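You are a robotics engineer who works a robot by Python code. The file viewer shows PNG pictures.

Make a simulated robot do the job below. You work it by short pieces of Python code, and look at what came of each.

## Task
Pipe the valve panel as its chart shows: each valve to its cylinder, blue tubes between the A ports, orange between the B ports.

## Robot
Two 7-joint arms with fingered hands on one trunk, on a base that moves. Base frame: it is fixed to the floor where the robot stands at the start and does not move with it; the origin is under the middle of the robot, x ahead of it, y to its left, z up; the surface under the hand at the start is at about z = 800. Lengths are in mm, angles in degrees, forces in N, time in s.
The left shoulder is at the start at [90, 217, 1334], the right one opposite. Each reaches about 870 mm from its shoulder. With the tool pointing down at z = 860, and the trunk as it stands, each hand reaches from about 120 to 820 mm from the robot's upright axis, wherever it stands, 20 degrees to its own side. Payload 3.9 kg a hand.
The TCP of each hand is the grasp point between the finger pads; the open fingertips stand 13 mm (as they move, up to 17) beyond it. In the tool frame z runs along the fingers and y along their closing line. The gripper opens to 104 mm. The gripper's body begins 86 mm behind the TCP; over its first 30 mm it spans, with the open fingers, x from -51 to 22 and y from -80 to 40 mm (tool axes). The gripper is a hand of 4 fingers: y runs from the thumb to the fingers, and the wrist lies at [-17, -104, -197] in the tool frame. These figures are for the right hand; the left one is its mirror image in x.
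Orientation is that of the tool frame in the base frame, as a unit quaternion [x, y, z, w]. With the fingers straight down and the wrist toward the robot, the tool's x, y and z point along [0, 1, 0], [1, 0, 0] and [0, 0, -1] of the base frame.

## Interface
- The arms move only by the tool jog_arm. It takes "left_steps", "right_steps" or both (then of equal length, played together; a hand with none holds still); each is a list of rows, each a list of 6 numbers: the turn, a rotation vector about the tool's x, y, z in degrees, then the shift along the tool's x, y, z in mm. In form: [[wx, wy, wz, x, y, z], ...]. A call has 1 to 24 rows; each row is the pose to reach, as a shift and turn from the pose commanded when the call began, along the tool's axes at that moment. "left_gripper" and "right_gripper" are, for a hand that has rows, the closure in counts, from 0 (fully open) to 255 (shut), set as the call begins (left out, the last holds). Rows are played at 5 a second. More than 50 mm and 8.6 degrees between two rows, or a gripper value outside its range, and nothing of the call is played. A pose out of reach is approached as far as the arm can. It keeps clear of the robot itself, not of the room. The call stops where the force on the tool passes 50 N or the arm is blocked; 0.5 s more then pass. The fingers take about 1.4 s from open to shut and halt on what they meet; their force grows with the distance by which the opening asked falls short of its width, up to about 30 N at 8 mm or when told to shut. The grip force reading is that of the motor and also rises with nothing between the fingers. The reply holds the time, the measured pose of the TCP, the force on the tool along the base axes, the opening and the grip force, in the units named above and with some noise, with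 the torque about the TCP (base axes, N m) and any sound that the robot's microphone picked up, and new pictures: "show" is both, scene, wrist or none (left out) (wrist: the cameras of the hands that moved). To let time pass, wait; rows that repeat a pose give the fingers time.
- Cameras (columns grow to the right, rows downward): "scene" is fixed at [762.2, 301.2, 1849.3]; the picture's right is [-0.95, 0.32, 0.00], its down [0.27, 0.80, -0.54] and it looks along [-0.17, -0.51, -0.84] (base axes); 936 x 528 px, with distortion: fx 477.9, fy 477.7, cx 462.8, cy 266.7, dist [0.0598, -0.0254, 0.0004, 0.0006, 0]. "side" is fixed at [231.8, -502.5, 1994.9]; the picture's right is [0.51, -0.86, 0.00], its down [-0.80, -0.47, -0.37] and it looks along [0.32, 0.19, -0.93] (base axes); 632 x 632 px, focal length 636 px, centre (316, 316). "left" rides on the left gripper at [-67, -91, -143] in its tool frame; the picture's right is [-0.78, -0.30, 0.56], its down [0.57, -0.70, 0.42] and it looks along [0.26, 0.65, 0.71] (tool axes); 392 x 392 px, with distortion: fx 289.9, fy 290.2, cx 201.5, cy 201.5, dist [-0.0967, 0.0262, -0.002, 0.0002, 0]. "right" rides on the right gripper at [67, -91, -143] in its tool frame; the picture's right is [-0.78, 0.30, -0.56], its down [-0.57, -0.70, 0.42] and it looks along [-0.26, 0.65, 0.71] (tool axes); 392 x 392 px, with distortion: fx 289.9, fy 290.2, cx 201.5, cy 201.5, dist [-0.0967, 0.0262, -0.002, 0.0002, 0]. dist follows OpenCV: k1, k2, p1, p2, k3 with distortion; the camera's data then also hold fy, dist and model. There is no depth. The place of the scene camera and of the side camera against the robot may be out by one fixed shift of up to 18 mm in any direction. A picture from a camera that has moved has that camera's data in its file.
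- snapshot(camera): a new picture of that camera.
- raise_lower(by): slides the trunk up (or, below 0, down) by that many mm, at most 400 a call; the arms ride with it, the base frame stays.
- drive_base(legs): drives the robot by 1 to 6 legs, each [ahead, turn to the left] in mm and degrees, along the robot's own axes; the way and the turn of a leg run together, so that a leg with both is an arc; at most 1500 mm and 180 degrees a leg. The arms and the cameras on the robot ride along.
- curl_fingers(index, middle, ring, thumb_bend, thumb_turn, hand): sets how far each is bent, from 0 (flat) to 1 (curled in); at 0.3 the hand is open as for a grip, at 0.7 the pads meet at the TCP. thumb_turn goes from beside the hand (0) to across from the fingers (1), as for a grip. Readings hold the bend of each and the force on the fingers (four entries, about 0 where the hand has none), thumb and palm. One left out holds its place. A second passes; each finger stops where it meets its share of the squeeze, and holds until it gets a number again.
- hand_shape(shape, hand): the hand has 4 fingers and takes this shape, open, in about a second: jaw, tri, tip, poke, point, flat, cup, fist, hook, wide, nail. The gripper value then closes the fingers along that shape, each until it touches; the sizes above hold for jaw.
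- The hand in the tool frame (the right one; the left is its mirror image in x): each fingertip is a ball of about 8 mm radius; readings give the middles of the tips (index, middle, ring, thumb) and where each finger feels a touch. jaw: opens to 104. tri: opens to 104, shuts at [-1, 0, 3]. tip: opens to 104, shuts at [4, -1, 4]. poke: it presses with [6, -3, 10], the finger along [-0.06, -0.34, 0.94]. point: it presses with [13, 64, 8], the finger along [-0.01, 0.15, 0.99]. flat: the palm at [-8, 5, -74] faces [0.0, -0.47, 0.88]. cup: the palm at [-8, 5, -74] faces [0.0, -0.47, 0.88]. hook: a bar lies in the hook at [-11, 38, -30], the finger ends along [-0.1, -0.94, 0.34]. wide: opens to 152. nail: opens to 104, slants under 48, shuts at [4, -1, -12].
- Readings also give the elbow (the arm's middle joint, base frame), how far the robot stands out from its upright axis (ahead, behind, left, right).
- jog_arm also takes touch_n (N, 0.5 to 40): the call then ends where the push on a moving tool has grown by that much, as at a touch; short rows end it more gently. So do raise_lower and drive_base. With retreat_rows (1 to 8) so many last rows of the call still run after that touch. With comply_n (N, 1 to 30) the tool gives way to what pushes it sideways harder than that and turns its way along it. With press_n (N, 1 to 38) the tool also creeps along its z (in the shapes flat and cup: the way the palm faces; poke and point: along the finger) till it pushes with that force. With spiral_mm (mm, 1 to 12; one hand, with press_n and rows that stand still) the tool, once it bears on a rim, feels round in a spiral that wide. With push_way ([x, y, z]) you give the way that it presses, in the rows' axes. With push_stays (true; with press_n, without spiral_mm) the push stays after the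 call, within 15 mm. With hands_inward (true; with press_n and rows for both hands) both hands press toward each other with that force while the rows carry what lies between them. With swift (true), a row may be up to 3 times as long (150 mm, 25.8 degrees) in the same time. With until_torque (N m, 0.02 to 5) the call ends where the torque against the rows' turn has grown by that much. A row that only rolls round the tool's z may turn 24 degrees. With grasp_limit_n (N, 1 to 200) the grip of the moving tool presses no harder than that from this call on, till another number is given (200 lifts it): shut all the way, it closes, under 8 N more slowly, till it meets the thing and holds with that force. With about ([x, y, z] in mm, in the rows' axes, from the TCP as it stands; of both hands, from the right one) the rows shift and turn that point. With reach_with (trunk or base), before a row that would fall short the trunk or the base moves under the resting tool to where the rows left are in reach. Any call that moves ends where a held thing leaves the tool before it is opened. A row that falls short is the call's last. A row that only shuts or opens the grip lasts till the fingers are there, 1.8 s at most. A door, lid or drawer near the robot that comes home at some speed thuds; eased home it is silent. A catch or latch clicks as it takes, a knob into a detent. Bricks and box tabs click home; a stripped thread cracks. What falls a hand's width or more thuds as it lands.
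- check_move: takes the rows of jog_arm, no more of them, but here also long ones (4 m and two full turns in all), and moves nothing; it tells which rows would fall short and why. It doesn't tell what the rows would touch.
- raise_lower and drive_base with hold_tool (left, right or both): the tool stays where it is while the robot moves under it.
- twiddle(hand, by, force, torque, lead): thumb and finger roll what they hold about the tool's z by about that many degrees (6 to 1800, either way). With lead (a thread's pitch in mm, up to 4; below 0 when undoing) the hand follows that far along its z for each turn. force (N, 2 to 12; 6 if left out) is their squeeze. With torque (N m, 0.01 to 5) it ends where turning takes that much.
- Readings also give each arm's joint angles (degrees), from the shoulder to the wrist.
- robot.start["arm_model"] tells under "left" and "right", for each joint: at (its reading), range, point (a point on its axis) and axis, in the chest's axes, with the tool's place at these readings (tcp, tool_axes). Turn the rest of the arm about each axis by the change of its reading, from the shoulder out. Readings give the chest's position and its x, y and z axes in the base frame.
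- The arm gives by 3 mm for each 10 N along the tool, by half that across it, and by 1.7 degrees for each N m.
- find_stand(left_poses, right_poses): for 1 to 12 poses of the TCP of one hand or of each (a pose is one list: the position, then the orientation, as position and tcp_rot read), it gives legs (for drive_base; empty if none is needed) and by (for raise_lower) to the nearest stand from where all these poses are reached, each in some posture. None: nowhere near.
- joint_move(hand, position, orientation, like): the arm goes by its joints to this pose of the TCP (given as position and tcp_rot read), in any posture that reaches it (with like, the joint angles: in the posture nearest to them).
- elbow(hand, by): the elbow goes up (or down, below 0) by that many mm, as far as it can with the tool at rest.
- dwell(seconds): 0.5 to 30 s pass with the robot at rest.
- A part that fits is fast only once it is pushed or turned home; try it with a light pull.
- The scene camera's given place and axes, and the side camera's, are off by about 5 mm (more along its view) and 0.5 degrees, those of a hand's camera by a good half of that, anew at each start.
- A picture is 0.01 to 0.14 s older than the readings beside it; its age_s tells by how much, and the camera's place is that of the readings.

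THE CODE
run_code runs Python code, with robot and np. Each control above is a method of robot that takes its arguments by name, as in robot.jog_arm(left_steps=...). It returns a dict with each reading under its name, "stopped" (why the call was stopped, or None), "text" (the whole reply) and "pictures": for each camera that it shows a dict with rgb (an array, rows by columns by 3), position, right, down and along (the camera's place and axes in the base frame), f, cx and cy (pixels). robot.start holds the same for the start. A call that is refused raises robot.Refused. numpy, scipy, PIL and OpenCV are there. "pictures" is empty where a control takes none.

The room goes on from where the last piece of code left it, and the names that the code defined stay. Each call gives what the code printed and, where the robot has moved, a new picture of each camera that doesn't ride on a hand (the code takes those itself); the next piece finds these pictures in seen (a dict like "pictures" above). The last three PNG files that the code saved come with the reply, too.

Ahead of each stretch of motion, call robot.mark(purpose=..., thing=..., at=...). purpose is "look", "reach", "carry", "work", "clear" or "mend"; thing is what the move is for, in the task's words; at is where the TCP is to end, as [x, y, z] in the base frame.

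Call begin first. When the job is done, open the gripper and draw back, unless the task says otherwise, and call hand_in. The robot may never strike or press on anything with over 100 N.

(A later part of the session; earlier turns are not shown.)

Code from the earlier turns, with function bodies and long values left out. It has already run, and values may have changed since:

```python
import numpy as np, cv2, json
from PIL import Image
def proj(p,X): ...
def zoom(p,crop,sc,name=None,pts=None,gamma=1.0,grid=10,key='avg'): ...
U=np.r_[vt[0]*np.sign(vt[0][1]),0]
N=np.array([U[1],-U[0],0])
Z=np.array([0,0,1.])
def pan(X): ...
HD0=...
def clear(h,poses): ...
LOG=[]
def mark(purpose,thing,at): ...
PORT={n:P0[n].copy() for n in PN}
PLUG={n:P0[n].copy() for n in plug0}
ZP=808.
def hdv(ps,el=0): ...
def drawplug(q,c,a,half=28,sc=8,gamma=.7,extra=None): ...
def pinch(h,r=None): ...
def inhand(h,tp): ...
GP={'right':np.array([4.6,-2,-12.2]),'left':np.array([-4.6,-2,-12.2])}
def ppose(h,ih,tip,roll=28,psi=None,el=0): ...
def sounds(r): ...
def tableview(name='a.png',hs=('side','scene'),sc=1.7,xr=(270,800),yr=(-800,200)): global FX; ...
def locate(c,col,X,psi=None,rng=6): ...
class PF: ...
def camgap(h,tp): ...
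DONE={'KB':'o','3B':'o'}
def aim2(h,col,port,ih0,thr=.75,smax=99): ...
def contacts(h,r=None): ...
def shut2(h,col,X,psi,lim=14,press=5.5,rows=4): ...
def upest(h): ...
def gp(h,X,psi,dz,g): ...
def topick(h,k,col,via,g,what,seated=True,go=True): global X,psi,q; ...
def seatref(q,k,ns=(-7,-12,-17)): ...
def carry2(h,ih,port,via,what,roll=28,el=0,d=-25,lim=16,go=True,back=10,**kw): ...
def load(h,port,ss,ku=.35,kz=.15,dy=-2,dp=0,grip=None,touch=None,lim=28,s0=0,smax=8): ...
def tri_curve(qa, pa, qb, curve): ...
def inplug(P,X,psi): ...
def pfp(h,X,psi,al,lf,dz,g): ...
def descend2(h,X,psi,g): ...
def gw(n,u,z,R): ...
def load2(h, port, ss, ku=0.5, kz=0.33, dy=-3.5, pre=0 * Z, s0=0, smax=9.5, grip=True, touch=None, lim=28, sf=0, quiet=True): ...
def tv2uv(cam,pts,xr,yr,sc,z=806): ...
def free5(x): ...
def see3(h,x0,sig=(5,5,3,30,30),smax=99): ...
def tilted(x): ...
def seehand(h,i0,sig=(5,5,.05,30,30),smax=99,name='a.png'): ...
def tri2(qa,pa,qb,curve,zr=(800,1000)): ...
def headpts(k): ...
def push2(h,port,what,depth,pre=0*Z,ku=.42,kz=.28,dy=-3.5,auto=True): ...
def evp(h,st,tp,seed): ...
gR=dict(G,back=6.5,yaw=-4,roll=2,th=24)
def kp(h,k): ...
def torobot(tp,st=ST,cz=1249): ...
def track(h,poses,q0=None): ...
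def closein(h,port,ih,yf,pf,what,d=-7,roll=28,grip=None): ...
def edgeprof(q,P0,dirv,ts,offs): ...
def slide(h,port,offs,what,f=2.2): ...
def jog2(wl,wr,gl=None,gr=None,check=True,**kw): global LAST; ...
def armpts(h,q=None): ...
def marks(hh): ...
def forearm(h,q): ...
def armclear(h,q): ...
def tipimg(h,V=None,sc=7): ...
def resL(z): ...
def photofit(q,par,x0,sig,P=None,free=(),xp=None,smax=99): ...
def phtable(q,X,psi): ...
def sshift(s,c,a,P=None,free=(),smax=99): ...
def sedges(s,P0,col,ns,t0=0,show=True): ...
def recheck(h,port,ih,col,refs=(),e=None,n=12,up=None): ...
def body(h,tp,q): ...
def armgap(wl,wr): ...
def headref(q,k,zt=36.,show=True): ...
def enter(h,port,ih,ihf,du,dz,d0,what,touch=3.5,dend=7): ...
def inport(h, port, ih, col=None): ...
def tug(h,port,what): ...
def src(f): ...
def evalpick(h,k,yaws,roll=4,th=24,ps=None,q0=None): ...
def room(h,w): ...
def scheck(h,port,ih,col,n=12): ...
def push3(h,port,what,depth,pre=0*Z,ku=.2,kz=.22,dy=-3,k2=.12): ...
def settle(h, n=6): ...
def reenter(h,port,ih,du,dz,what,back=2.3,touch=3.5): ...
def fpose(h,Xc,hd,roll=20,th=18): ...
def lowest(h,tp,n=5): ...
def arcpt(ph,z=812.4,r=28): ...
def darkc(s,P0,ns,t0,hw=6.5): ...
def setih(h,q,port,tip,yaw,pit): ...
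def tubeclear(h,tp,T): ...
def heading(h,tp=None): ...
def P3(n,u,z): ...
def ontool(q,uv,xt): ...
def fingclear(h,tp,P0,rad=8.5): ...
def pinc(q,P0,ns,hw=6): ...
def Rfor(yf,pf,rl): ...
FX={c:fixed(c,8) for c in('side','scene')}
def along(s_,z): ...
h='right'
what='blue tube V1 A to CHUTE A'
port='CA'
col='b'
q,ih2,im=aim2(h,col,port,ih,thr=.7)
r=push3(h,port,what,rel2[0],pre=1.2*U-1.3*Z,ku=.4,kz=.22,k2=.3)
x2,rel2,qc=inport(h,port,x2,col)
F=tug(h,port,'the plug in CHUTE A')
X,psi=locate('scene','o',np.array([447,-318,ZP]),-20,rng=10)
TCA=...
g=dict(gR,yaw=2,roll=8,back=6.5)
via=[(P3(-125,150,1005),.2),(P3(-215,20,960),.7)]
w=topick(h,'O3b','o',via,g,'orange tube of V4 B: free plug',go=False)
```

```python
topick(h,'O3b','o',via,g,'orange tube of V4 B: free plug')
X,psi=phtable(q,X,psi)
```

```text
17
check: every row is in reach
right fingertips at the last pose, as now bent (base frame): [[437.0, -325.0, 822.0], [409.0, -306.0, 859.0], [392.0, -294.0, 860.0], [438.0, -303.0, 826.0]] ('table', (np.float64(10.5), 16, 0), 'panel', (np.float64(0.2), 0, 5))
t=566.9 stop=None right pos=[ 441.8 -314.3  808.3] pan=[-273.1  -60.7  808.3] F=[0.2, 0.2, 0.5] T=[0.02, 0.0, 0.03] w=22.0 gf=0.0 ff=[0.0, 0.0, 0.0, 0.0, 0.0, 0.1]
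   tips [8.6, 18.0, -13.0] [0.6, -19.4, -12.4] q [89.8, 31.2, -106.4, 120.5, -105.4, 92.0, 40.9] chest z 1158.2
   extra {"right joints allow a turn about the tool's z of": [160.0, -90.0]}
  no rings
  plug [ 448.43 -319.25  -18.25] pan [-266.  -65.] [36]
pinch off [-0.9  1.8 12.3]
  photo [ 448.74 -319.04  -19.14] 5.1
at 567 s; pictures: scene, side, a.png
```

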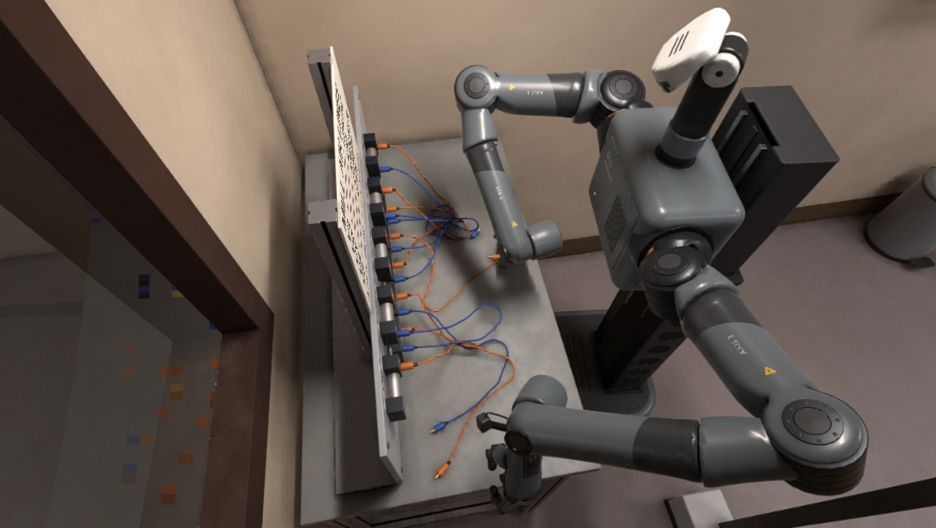

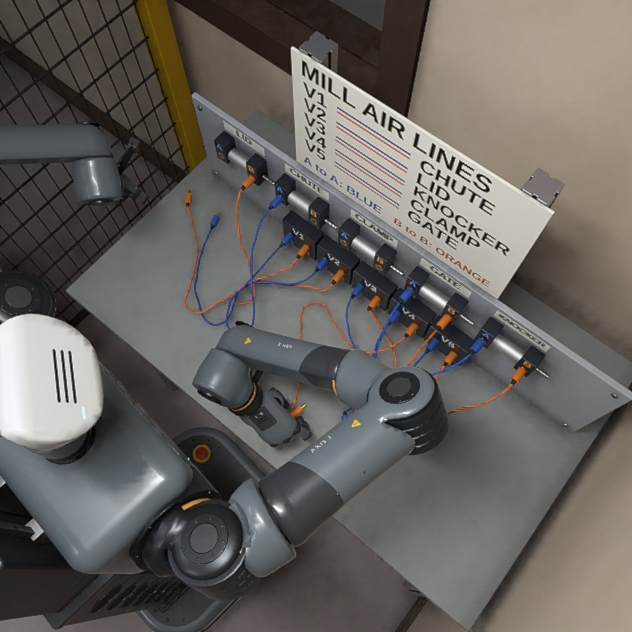

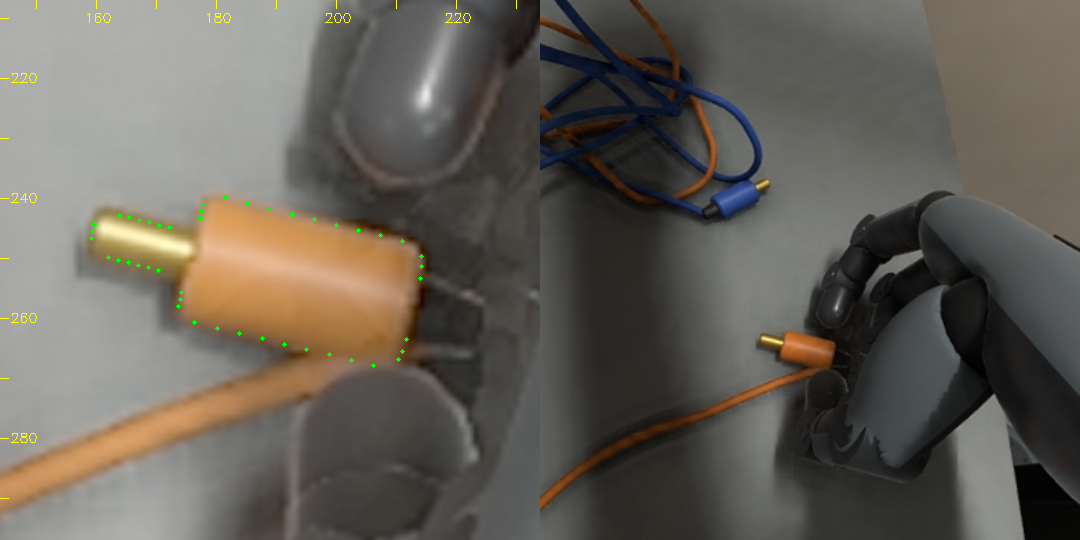

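```python
g=dict(gR,yaw=0,roll=8,back=7)
mark('reach','orange tube of V4 B: free plug',gp(h,X,psi,0,g)[0])
r=descend2(h,X,psi,g)
if pinch(h)[2]-ZP<3.5:
    q,ih,im=shut2(h,'o',X,psi,lim=16)
    x,pf,P,rms=photofit(q,inhand(h,q['tp']),ih,[5,5,.05,30,4]); print(x.round(2),rms)
    Image.fromarray(np.hstack([im,cv2.resize(q['rgb'],(540,540))])).save('a.png')
```

```text
t=568.8 stop=stopped in row 7 (right hand): the force on the tool changed by as much as was asked; the commanded pose now lies on the row's line, as far along as the tool got right pos=[ 439.5 -315.7  797.2] pan=[-275.2  -62.4  797.2] F=[0.2, -0.6, 2.7] T=[-0.06, 0.02, -0.01] w=21.8 gf=0.1 ff=[2.1, 0.1, 0.0, 0.1, 0.1, 0.0]
   tips [9.4, 16.4, -11.8] [0.6, -19.4, -12.4] q [87.9, 30.1, -106.7, 118.1, -105.0, 92.0, 43.9] chest z 1158.2
   extra {'right_touch': [[4.4, 20.5, -5.3], None, None, None], "right joints allow a turn about the tool's z of": [170.0, -100.0], 'stopped in row 7 (right hand)': "the force on the tool changed by as much as was asked; the commanded pose now lies on the row's line, as far along as the tool got"}
   pinch height 2.0 off [-3.1  0.7] [[4.4, 20.5, -5.3], None, None, None]
t=571.1 stop=None right pos=[ 440.8 -315.2  796.6] pan=[-274.   -61.7  796.6] F=[0.5, 0.2, 6.8] T=[-0.02, 0.02, -0.01] w=6.7 gf=16.3 ff=[17.2, 0.0, 0.0, 0.0, 12.5, 0.0]
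   tips [8.0, 7.7, -12.1] [-1.0, -13.6, -14.3] q [87.7, 29.9, -106.8, 117.8, -105.2, 92.0, 43.9] chest z 1158.3
   extra {'left_mean force': [0.34, 0.31, -0.05], 'right_mean force': [0.69, -0.66, 5.71], 'right_touch': [[4.8, 4.0, -9.0], None, None, [0.9, -8.6, -11.2]], "right joints allow a turn about the tool's z of": [170.0, -90.0]}
  plug [ 449.48 -315.14  -12.59] pan [-265.  -60.] [31]
  gripped [ 8.35  2.93 -1.04  6.46  0.09] [array([ 0.3, -6. , -3.2]), array([-1.5,  7.2, -2. ])]
[ 8.78  3.45 -1.02  6.21  0.79] 5.532587522908854
at 571 s; pictures: scene, side, a.png
```

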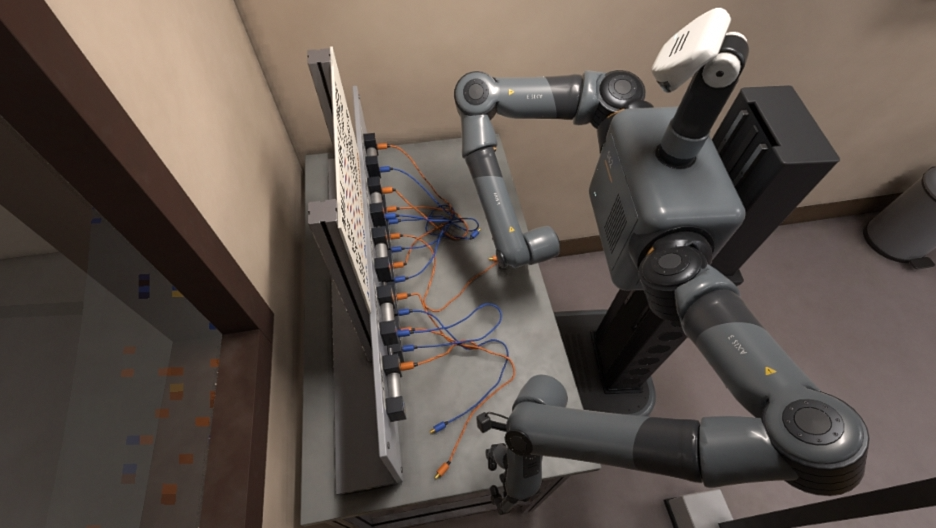

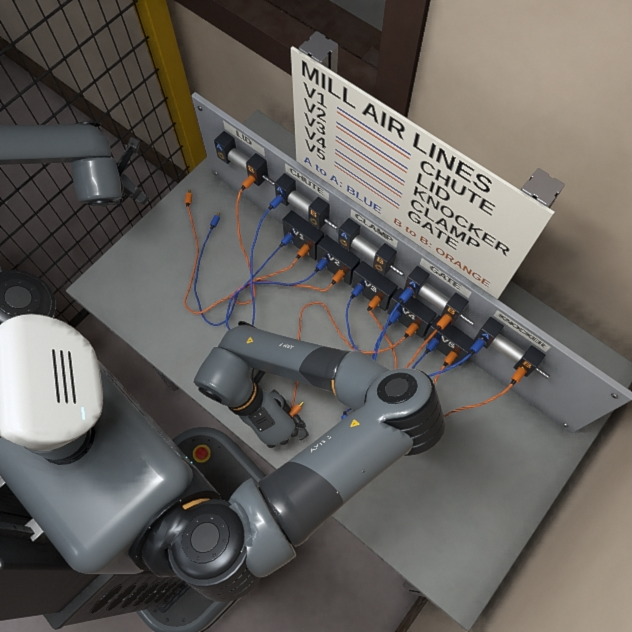

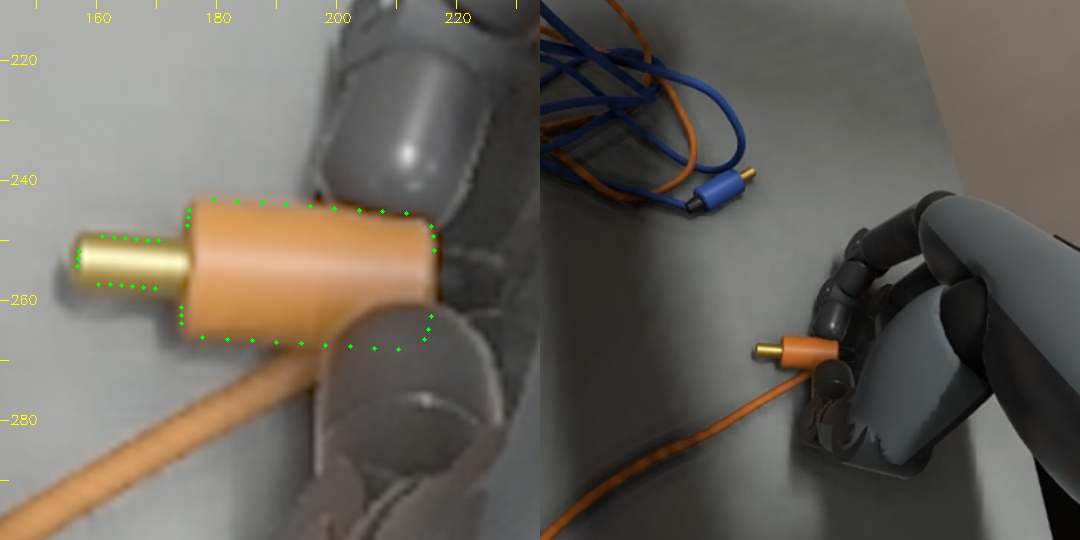

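```python
ih=x.copy(); ih[4]=0
what='orange tube V4 B to CLAMP B'; port='MB'; col='o'
via=[(P3(-272,-55,890),.25),(P3(-215,-42,960),.7),(P3(-125,-38,965),1)]
w=carry2(h,ih,port,via,what,d=-35,back=0,v=32,w=7,go=False)
room(h,w)
pe=ppose(h,ih,PORT[port]+10.7*N,28); print(camgap(h,pe),clear(h,[pe]),fingclear(h,pe,PORT['GA']))
TGA=np.array([P3(-31,-110,975),P3(-70,-112,960),P3(-130,-125,915),P3(-190,-140,870)])
print([tubeclear(h,x_,TGA)[0][1] for x_ in w+[pe]]); print([tubeclear(h,x_,TCA)[0][1] for x_ in w+[pe]])
print([pan(x_[0]+x_[1]@GP[h])[0].round() for x_ in w])
```

```text
14
check: every row is in reach
right fingertips at the last pose, as now bent (base frame): [[646.0, -339.0, 969.0], [615.0, -333.0, 1008.0], [598.0, -322.0, 1011.0], [648.0, -317.0, 980.0]] ('table', (np.float64(1.3), 0, 0), 'panel', (np.float64(52.7), 13, 5))
  arm [185, 189, 197, 213, 204, 186, 171, 159, 151, 148, 139, 111, 88, 77] hand [227, 227, 228, 231, 237, 239, 231, 208, 178, 149, 119, 88, 64, 52] margin 14.0 err 0.0
('cam n max', np.float64(20.5), 'z', np.float64(1145.0), np.float64(1175.0), 'u', np.float64(-44.0)) ('table', (np.float64(156.1), 0, 1), 'panel', (np.float64(7.0), 0, 5)) (12.0, 11.6)
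[107.3, 104.8, 99.6, 96.2, 99.9, 104.4, 107.9, 105.8, 91.3, 74.6, 58.0, 43.1, 29.6, 22.4, 10.1]
[124.7, 125.5, 128.6, 132.4, 140.0, 148.3, 154.5, 160.1, 160.3, 163.8, 169.7, 175.5, 179.4, 181.4, 190.9]
[array([-274.,  -62.,  813.]), array([-274.,  -62.,  822.]), array([-274.,  -61.,  840.]), array([-274.,  -59.,  870.]), array([-273.,  -57.,  900.]), array([-264.,  -54.,  929.]), array([-247.,  -51.,  953.]), array([-223.,  -47.,  971.]), array([-193.,  -44.,  975.]), array([-163.,  -43.,  977.]), array([-133.,  -43.,  977.]), array([-103.,  -43.,  977.]), array([-79., -43., 976.]), array([-67., -43., 975.])]
at 571 s; pictures: scene, side
```

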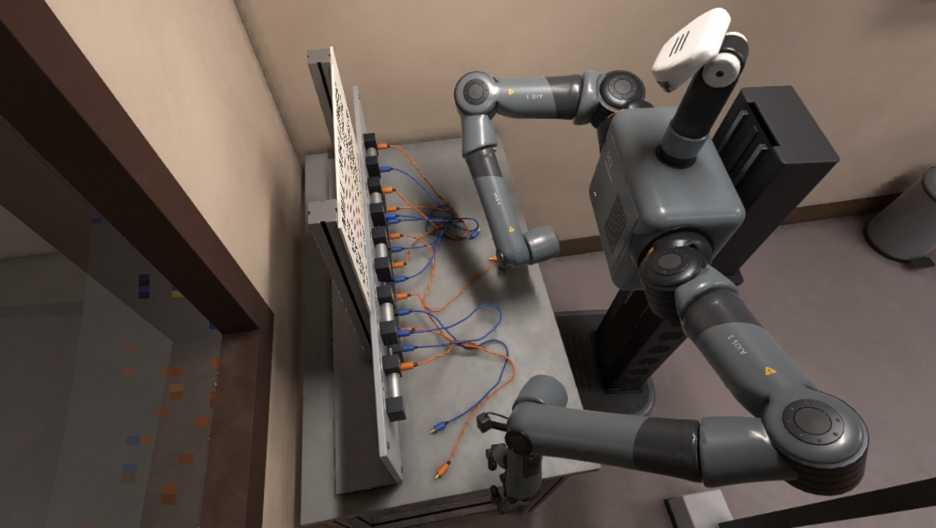

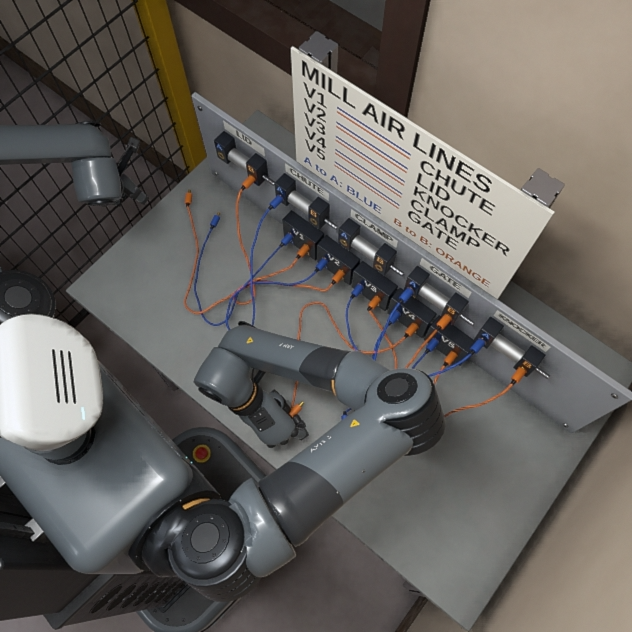

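```python
r=carry2(h,ih,port,via,what,d=-35,back=0,v=32,w=7)
print(contacts(h),upest(h))
ih[2]=.75*upest(h)-.5
q,ih2,im=aim2(h,col,port,ih,thr=.7)
Image.fromarray(im).save('b.png')
scheck(h,port,ih2,col)
```

```text
14
check: every row is in reach
right fingertips at the last pose, as now bent (base frame): [[646.0, -339.0, 969.0], [615.0, -333.0, 1008.0], [598.0, -322.0, 1011.0], [648.0, -317.0, 980.0]] ('table', (np.float64(1.3), 0, 0), 'panel', (np.float64(52.7), 13, 5))
t=574.3 stop=None right pos=[ 649.3 -324.6  962.8] pan=[-66.5 -39.3 962.8] F=[0.2, -0.7, 0.3] T=[0.0, -0.02, 0.02] w=3.4 gf=7.8 ff=[8.9, 0.1, 0.2, 0.0, 8.0, 0.0]
   tips [7.9, 8.3, -11.2] [-1.0, -14.0, -11.7] q [95.5, 51.1, -87.1, 99.0, -90.4, 85.6, -0.3] chest z 1158.0
   extra {'right_touch': [[3.3, 2.4, -7.2], None, None, [1.2, -8.2, -8.2]], "right joints allow a turn about the tool's z of": [330.0, -280.0]}
[array([ 0. , -4.2, -5.3]), array([-0.1,  6.7, -4.7])] -5.0
  reg ['MB'] shift [-0.25  0.47 -0.04  0.01  0.    0.  ] res [0.]
  edge [ 9.7  3.8 -4.2  7.6  2.7] photo [10.05  3.73 -4.25  7.17 -0.89] rms 5.9 
  tip rel port [-34.7    1.21  -3.73] axis [ 1.  -0.6]
[-34.7    1.21  -3.73] zf -0.74 apparent tip 3.95 slope 0.025 expected pin 3.84 body 3.59 upper edge -4.5
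 pin [(0.7, 39), (-0.2, 49), (-0.9, 52), (-1.2, 52)]
 body [(-0.5, 46), (0.2, 48), (0.8, 47), (1.0, 44), (0.6, 41)]
   edges [-4.15 11.81] centre 3.83 width 16.0 levels [101.  15.  94.]
at 574 s; pictures: scene, side, b.png, a.png
```

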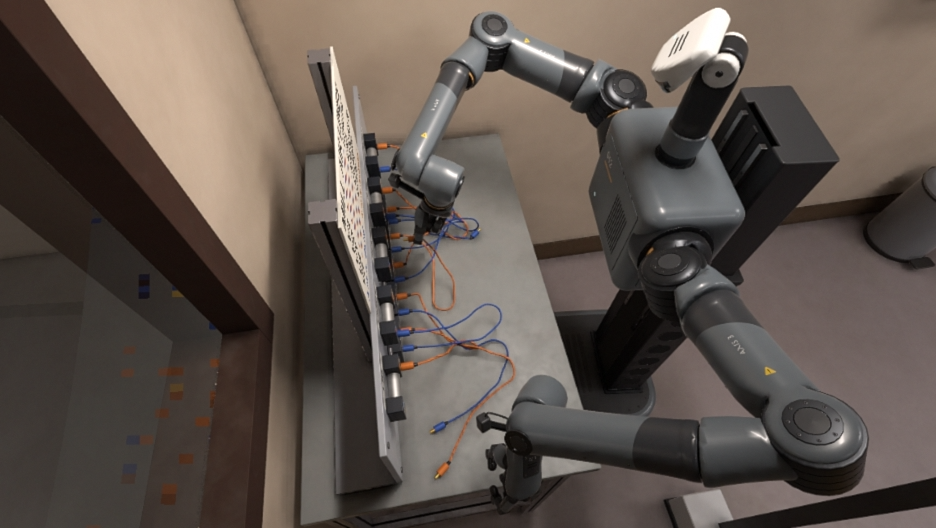

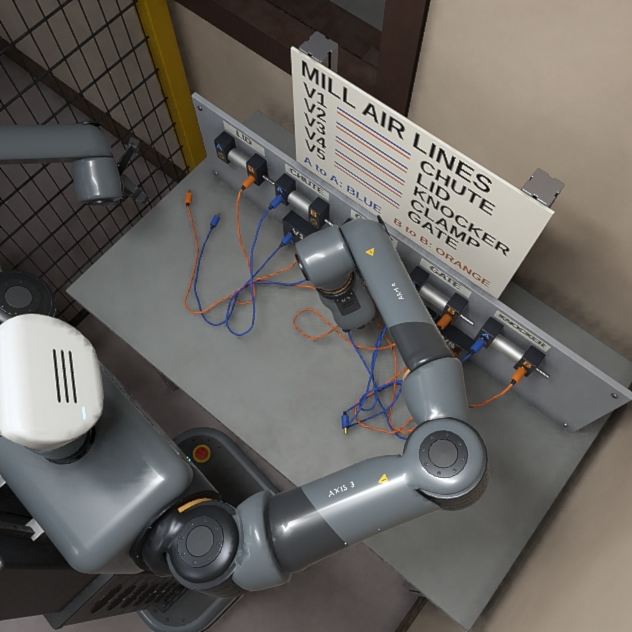

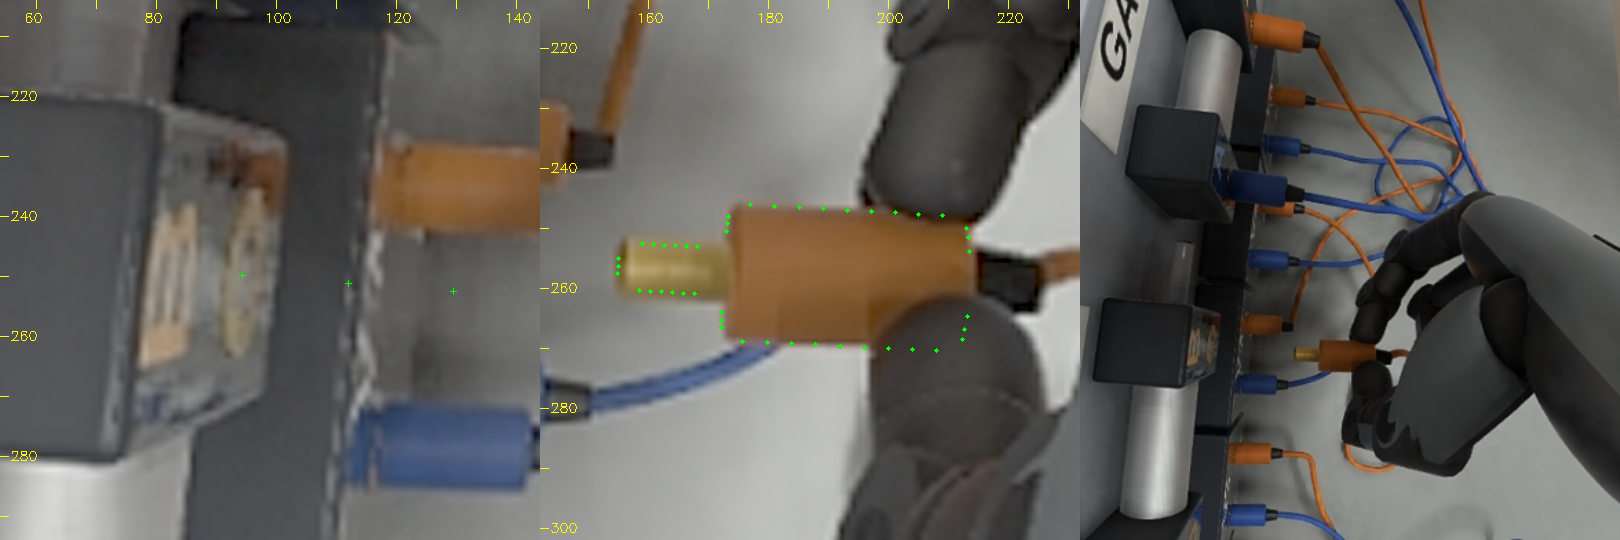

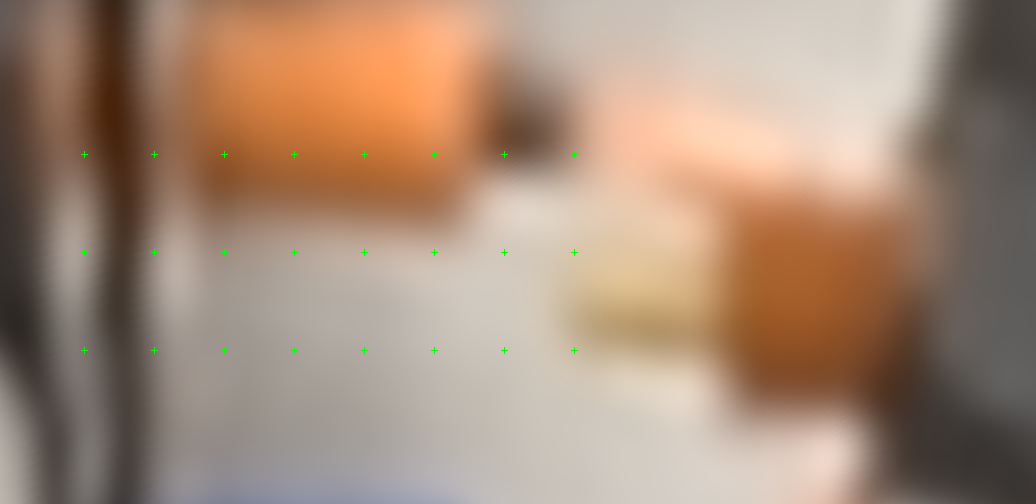

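```python
ih3=setih(h,q,port,(-34.7,1.2,-3.9),0.8,-0.3); print(ih3.round(2))
ihf=closein(h,port,ih3,ih3[3]-0.5,ih3[4],what)
print(headref(q,port))
x,rel_,qc=recheck(h,port,ih3,col)
```

```text
[10.06  3.67 -4.53  7.1  -0.56]
  at home ('cam n max', np.float64(18.0), 'z', np.float64(1148.0), np.float64(1178.0), 'u', np.float64(-46.0)) ('table', (np.float64(159.0), 0, 1), 'panel', (np.float64(8.2), 0, 5))
t=575.6 stop=None right pos=[ 677.2 -330.5  966.5] pan=[-38.  -40.9 966.5] F=[-0.1, 0.0, -0.3] T=[-0.01, 0.0, 0.03] w=3.4 gf=7.0 ff=[8.9, 0.1, 0.0, 0.1, 8.2, 0.0]
   tips [7.9, 8.3, -11.2] [-1.0, -14.0, -11.7] q [95.4, 49.4, -86.8, 93.5, -90.9, 85.1, -3.7] chest z 1158.0
   extra {'right_touch': [[3.8, 2.5, -7.2], None, None, [1.2, -7.7, -7.2]], "right joints allow a turn about the tool's z of": [340.0, -280.0]}
   [array([ 0.5, -4.4, -5.1]), array([ 0.2,  6.1, -5.6])]
   head MB edges -13.7 13.3 centre -0.2
-0.1996933008774855
  in hand [ 9.72  2.73 -4.53 10.32  0.37] 4.1 tip [-5.99 -0.4   1.16] axis [3.2 3.1] contacts up -5.3
   head MB edges -15.07 12.18 centre -1.44
   edges [-9.61  7.44] centre -1.08 width 17.0 levels [51. 13. 87.]
  du 1.34 scene pin [(-6.4, 16), (-6.8, 18), (-7.2, 18), (-7.6, 17)] expected pin 0.41 body 0.24 upper edge -7.86 zf -0.74
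at 576 s; pictures: scene, side, a.png
```

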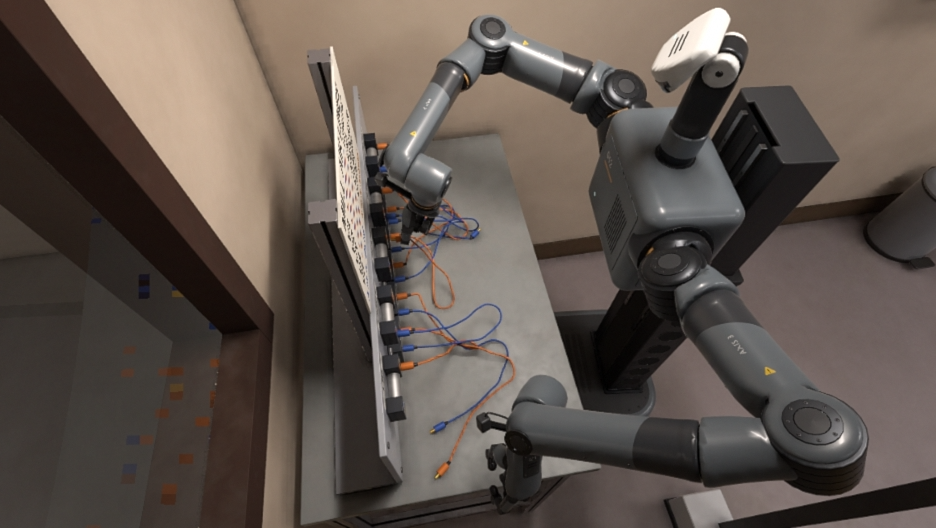

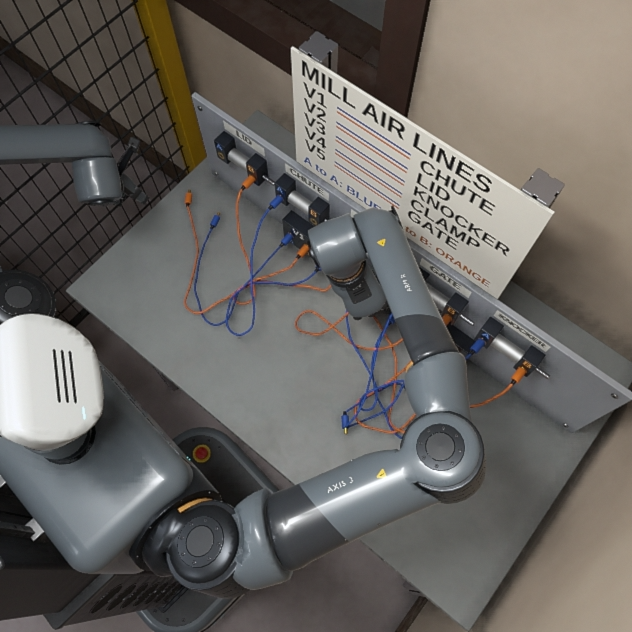

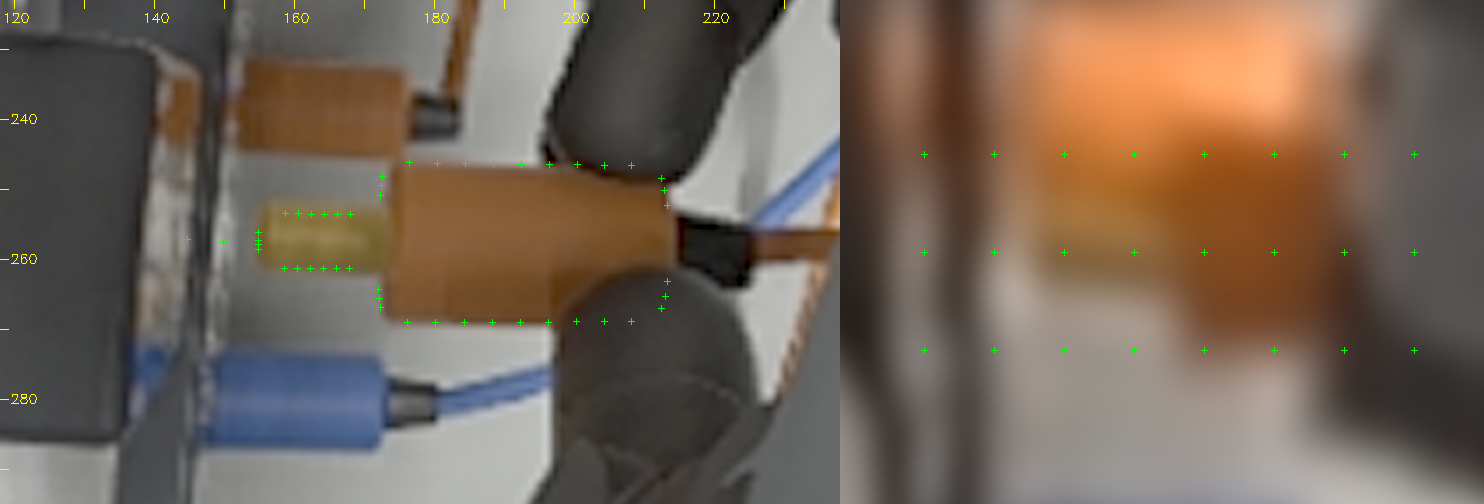

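```python
for qq,nm in ((q,'far'),(qc,'near')):
    print(nm,qq['position'].round(1),pan(qq['position']).round(1))
    for k in ('3A','3B','GA','2B'):
        try: print(k,round(seatref(qq,k),2))
        except Exception as e: print(k,'x',e)
    for k in ('MB','GA','MA'):
        try: headref(qq,k)
        except Exception as e: print(k,'x')
pts=np.array([PORT['MB']+36*Z+a*13.5*U+n*N for a in(-1,1) for n in(0,9,18,27)]+[PORT['MB']+a*13.5*U+z*Z for a in(-1,1) for z in(-12,0,12,24)])
ims=[]
for qq in (q,qc):
    u0=proj(qq,PORT['MB']+20*Z+8*N)[0]
    ims.append(zoom(qq,(int(u0[0])-45,int(u0[1])-45,int(u0[0])+45,int(u0[1])+45),8,gamma=.55,pts=proj(qq,pts)))
Image.fromarray(np.hstack(ims)).save('a.png')
```

```text
far [ 678.5 -337.4 1147.7] [[ -35.7  -47.5 1147.7]]
   3A seen at du,width [(np.float64(-0.66), np.float32(14.3)), (np.float64(-0.73), np.float32(14.3)), (np.float64(-0.97), np.float32(14.1))] rear end n -23.2
3A -0.79
   3B seen at du,width [(np.float64(-0.51), np.float32(15.0)), (np.float64(-0.6), np.float32(14.8)), (np.float64(-0.95), np.float32(14.5))] rear end n -22.9
3B -0.69
   GA seen at du,width [(np.float64(0.36), np.float32(15.0)), (np.float64(0.18), np.float32(14.4)), (np.float64(-0.37), np.float32(15.4))] rear end n -24.0
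GA 0.06
   2B seen at du,width [(np.float64(-1.04), np.float32(15.0)), (np.float64(-1.11), np.float32(14.8)), (np.float64(-1.33), np.float32(14.8))] rear end n -23.8
2B -1.16
   head MB edges -13.7 13.3 centre -0.2
   head GA edges 13.51 -13.01 centre 0.25
code234:4: RuntimeWarning: invalid value encountered in scalar divide
  m=np.abs(ts-c)<wd; i=np.where(m)[0][g_[m].argmax()]; sl=slice(max(i-6,0),i+7); return float(g_[sl]@ts[sl]/g_[sl].sum())
MA x
near [ 703.8 -344.1 1152.2] [[  -9.6  -50.3 1152.2]]
   3A seen at du,width [(np.float64(-2.21), np.float32(14.2)), (np.float64(-2.41), np.float32(13.9)), (np.float64(-2.52), np.float32(13.9))] rear end n -22.2
3A -2.38
   3B seen at du,width [(np.float64(-1.19), np.float32(12.9)), (np.float64(-1.05), np.float32(13.1)), (np.float64(-1.11), np.float32(13.1))] rear end n -25.7
3B -1.12
   GA seen at du,width [(np.float64(-0.98), np.float32(13.6)), (np.float64(-0.75), np.float32(13.7)), (np.float64(-0.57), np.float32(13.7))] rear end n -23.4
GA -0.77
   2B seen at du,width [(np.float64(-2.51), np.float32(14.7)), (np.float64(-2.7), np.float32(14.7)), (np.float64(-2.86), np.float32(14.8))] rear end n -22.4
2B -2.69
   head MB edges -15.07 12.18 centre -1.44
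   head GA edges 13.42 -14.03 centre -0.31
MA x
at 576 s; pictures: a.png
```

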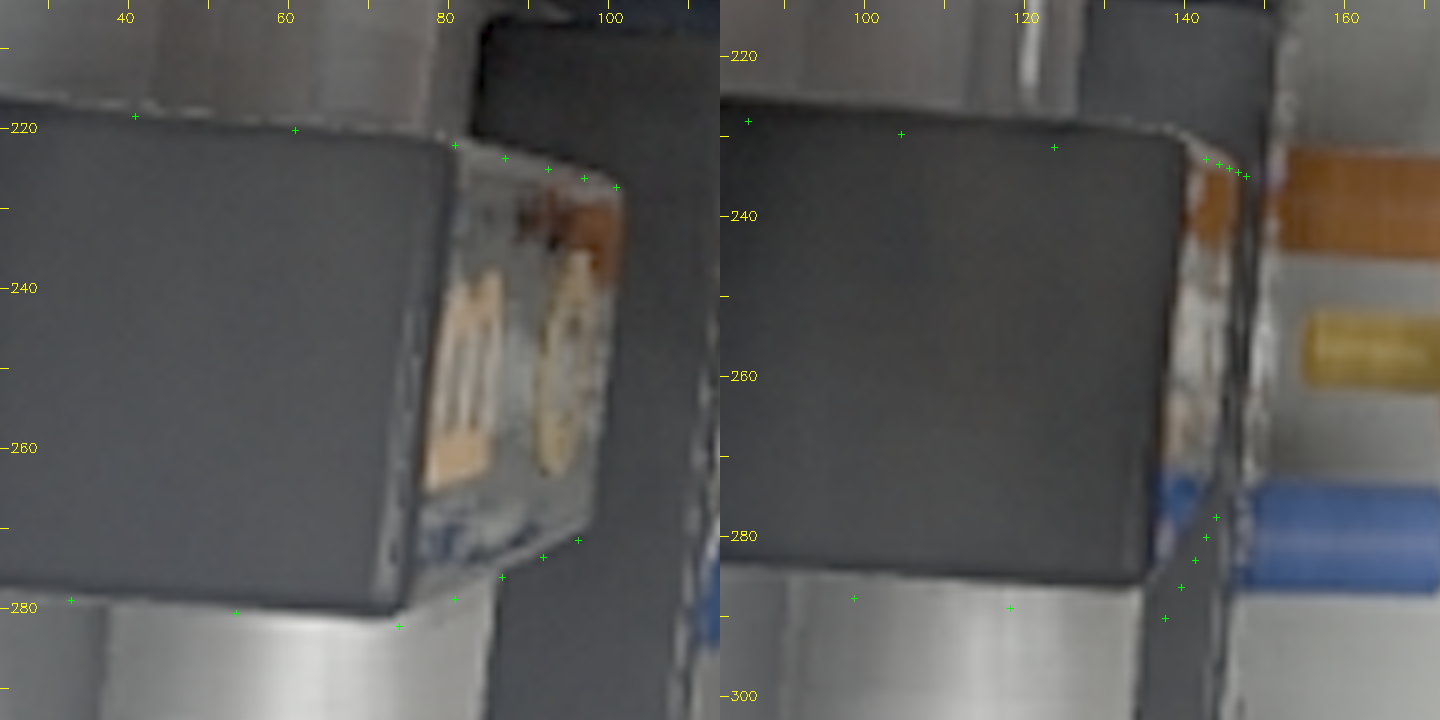

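```python
r=enter(h,port,x,ihf,0.8,1.6,rel_[0],what)
x2,rel2,qc=inport(h,port,x,col); headref(qc,port)
```

```text
t=578.3 stop=stopped in row 9 (right hand): the force on the tool changed by as much as was asked; the commanded pose now lies on the row's line, as far along as the tool got right pos=[ 687.1 -330.2  968. ] pan=[-28.3 -39.1 968. ] F=[-0.5, -0.5, -0.4] T=[0.01, -0.02, 0.0] w=3.0 gf=14.2 ff=[14.8, 0.0, 0.1, 0.0, 13.6, 0.1]
   tips [7.9, 8.3, -11.2] [-0.9, -12.2, -12.8] q [95.3, 48.3, -86.8, 91.0, -90.9, 85.0, -5.1] chest z 1158.0
   extra {'right_touch': [[3.9, 3.6, -6.8], None, None, [0.5, -7.6, -6.6]], "right joints allow a turn about the tool's z of": [340.0, -280.0], 'stopped in row 9 (right hand)': "the force on the tool changed by as much as was asked; the commanded pose now lies on the row's line, as far along as the tool got"}
   F n,u,z [-0.4 -0.6 -0.4] moment about tip n,u,z [  8. -28.  18.] []
   [array([ 0.5, -5.5, -5.5]), array([-0.2,  6.2, -6.4])]
  in hand [ 8.7  1.6 -4.5  9.1 -1.4] 4.0 tip [ 3.2 -0.1  1.4] axis [2.9 1.1] 10.0
   edges [-8.94  7.66] centre -0.64 width 16.6 levels [57. 12. 83.]
   upper edge if in line -8.1
   head MB edges -14.15 13.3 centre -0.43
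at 578 s; pictures: scene, side, a.png
```

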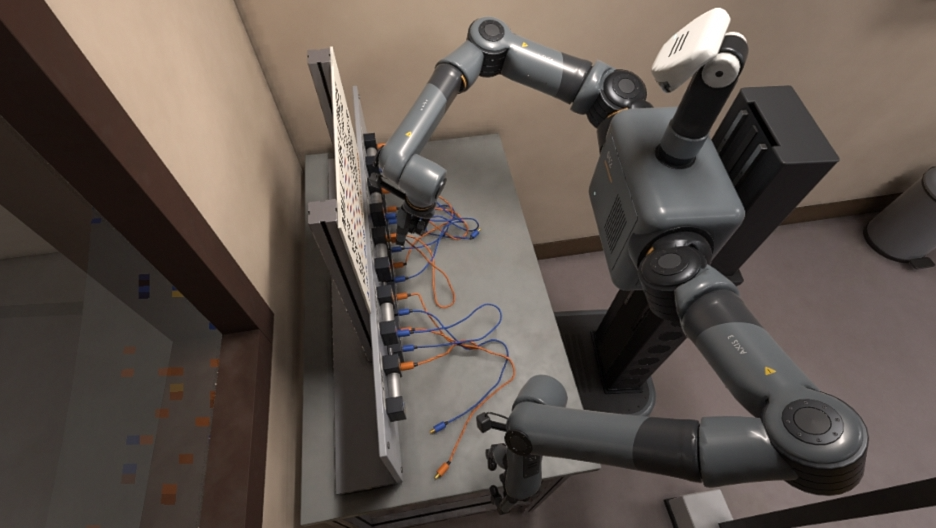

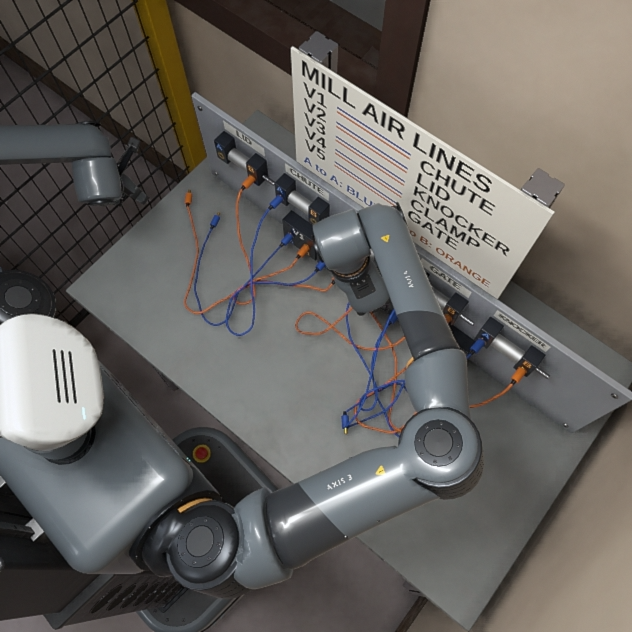

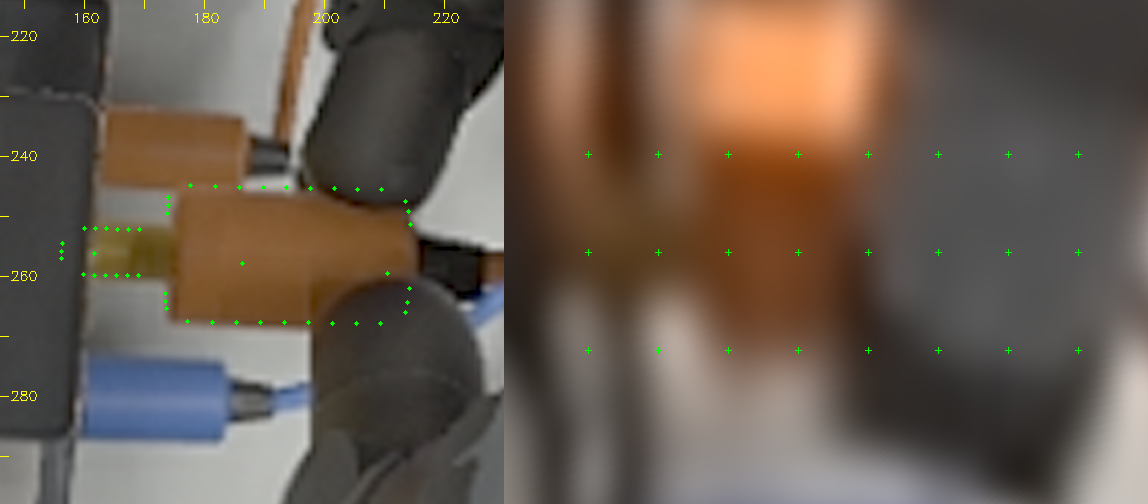

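```python
for i,r_ in enumerate(LOG):
    if 'snap' in r_['text']:
        for hh in ('left','right'):
            if r_.get(hh+'_touch') and r_[hh+'_grip_force']>10:
                s_=[]
                for j in (i-3,i-2,i-1,i):
                    c=contacts(hh,LOG[j])
                    if c and c[0] is not None and c[1] is not None: s_.append((round((c[0][2]+c[1][2])/2,1),LOG[j][hh+'_gripper_width'],round(LOG[j][hh+'_grip_force'])))
                print(r_['t'],hh,s_,pan(r_[hh+'_position'])[0].round())
```

```text
49.7 right [(np.float64(-0.6), 6.5, 26), (np.float64(0.2), 6.6, 26), (np.float64(-0.4), 7.2, 26), (np.float64(1.2), 7.4, 26)] [ -13. -337.  962.]
93.7 right [(np.float64(0.3), 6.1, 30), (np.float64(0.1), 5.0, 30), (np.float64(-0.0), 4.8, 30)] [-13. -48. 843.]
126.4 right [(np.float64(1.9), 5.3, 28), (np.float64(2.2), 4.6, 28), (np.float64(2.2), 4.2, 28)] [-12. -93. 839.]
151.9 right [(np.float64(-5.0), 4.7, 15), (np.float64(-6.2), 3.4, 28), (np.float64(-6.0), 2.2, 28), (np.float64(-5.9), 2.6, 28)] [ -12. -139.  846.]
229.3 right [(np.float64(-0.9), 5.3, 16), (np.float64(-1.3), 4.5, 28), (np.float64(-1.8), 4.1, 28), (np.float64(-1.0), 4.1, 28)] [ -10. -186.  845.]
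257.5 right [(np.float64(-2.1), 4.3, 16), (np.float64(-2.8), 4.6, 16), (np.float64(-4.6), 3.1, 28), (np.float64(-5.4), 1.8, 28)] [ -12. -230.  846.]
287.3 right [(np.float64(-5.4), 3.7, 16), (np.float64(-6.0), 3.2, 16), (np.float64(-6.5), 1.1, 28), (np.float64(-6.4), 0.8, 28)] [ -12. -188.  967.]
371.5 right [(np.float64(-4.7), 5.3, 16), (np.float64(-5.5), 3.0, 28), (np.float64(-5.2), 2.6, 28), (np.float64(-4.8), 2.7, 28)] [ -15. -107.  966.]
394.7 left [(np.float64(0.4), 7.9, 11), (np.float64(-0.6), 6.9, 21), (np.float64(-0.4), 6.3, 28), (np.float64(-0.8), 5.3, 28)] [-14. -17. 845.]
415.5 right [(np.float64(-1.4), 5.4, 7), (np.float64(-4.6), 5.0, 16), (np.float64(-5.1), 3.0, 29), (np.float64(-5.0), 2.8, 28)] [ -13. -258.  967.]
439.1 left [(np.float64(-3.4), 4.2, 13), (np.float64(-3.6), 3.2, 28), (np.float64(-4.2), 2.8, 28), (np.float64(-5.3), 2.7, 28)] [-14.  33. 847.]
457.4 left [(np.float64(-0.1), 8.4, 7), (np.float64(-1.8), 7.0, 15), (np.float64(-2.5), 5.6, 28), (np.float64(-2.8), 5.5, 28)] [-14.  74. 845.]
478.1 left [(np.float64(-1.3), 6.7, 17), (np.float64(-0.9), 6.7, 16), (np.float64(-0.8), 4.9, 28), (np.float64(-1.2), 4.9, 29)] [-16. 124. 844.]
498.6 left [(np.float64(0.2), 7.7, 7), (np.float64(-0.6), 5.8, 15), (np.float64(-1.6), 5.1, 28), (np.float64(-2.5), 4.8, 28)] [-16. 254. 965.]
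531.5 right [(np.float64(-2.7), 5.9, 29), (np.float64(-4.0), 4.7, 28), (np.float64(-3.8), 4.3, 28)] [-12. 176. 845.]
562.2 right [(np.float64(0.4), 6.7, 7), (np.float64(-0.1), 6.1, 15), (np.float64(-0.4), 6.0, 28), (np.float64(-0.7), 6.1, 28)] [-15. 195. 966.]
at 578 s; pictures: none, as the robot has not moved
```

```python
r=push3(h,port,what,rel2[0],pre=0.3*U-1.2*Z,ku=.38,kz=.2,k2=.3)
print(sounds(r))
x2,rel2,qc=inport(h,port,x2,col)
```

```text
t 579.9 None [-23.3 -38.1 966.8] [28.5, 0.0, 0.0, 0.0, 25.1, 0.0] 2.7
   F n,u,z [-7.2 -1.1 -2.2] moment about tip n,u,z [18. -7. -5.] []
   [array([ 0.1, -6.7, -6. ]), array([-0.6,  5.7, -6.1])] 15.2
  t 581.5 None [-17.1 -36.6 966.5] [30.8, 0.0, 0.0, 0.0, 26.3, 0.1] 2.7
   F n,u,z [-11.6  -3.1  -0.8] moment about tip n,u,z [32. 11.  7.] ['heard: snap']
   [array([ 1.6, -6.9, -4.5]), array([-2.5,  4.3, -5.5])] 20.9
['heard: snap']
  in hand [ 5.9 -0.6 -4.5  7.9 -4.7] 3.6 tip [10.4 -0.7 -2.6] axis [ 0.1 -2.8] 21.0
   edges [-6.87  8.56] centre 0.85 width 15.4 levels [48.  7. 54.]
   upper edge if in line -8.1
at 582 s; pictures: scene, side, a.png
```

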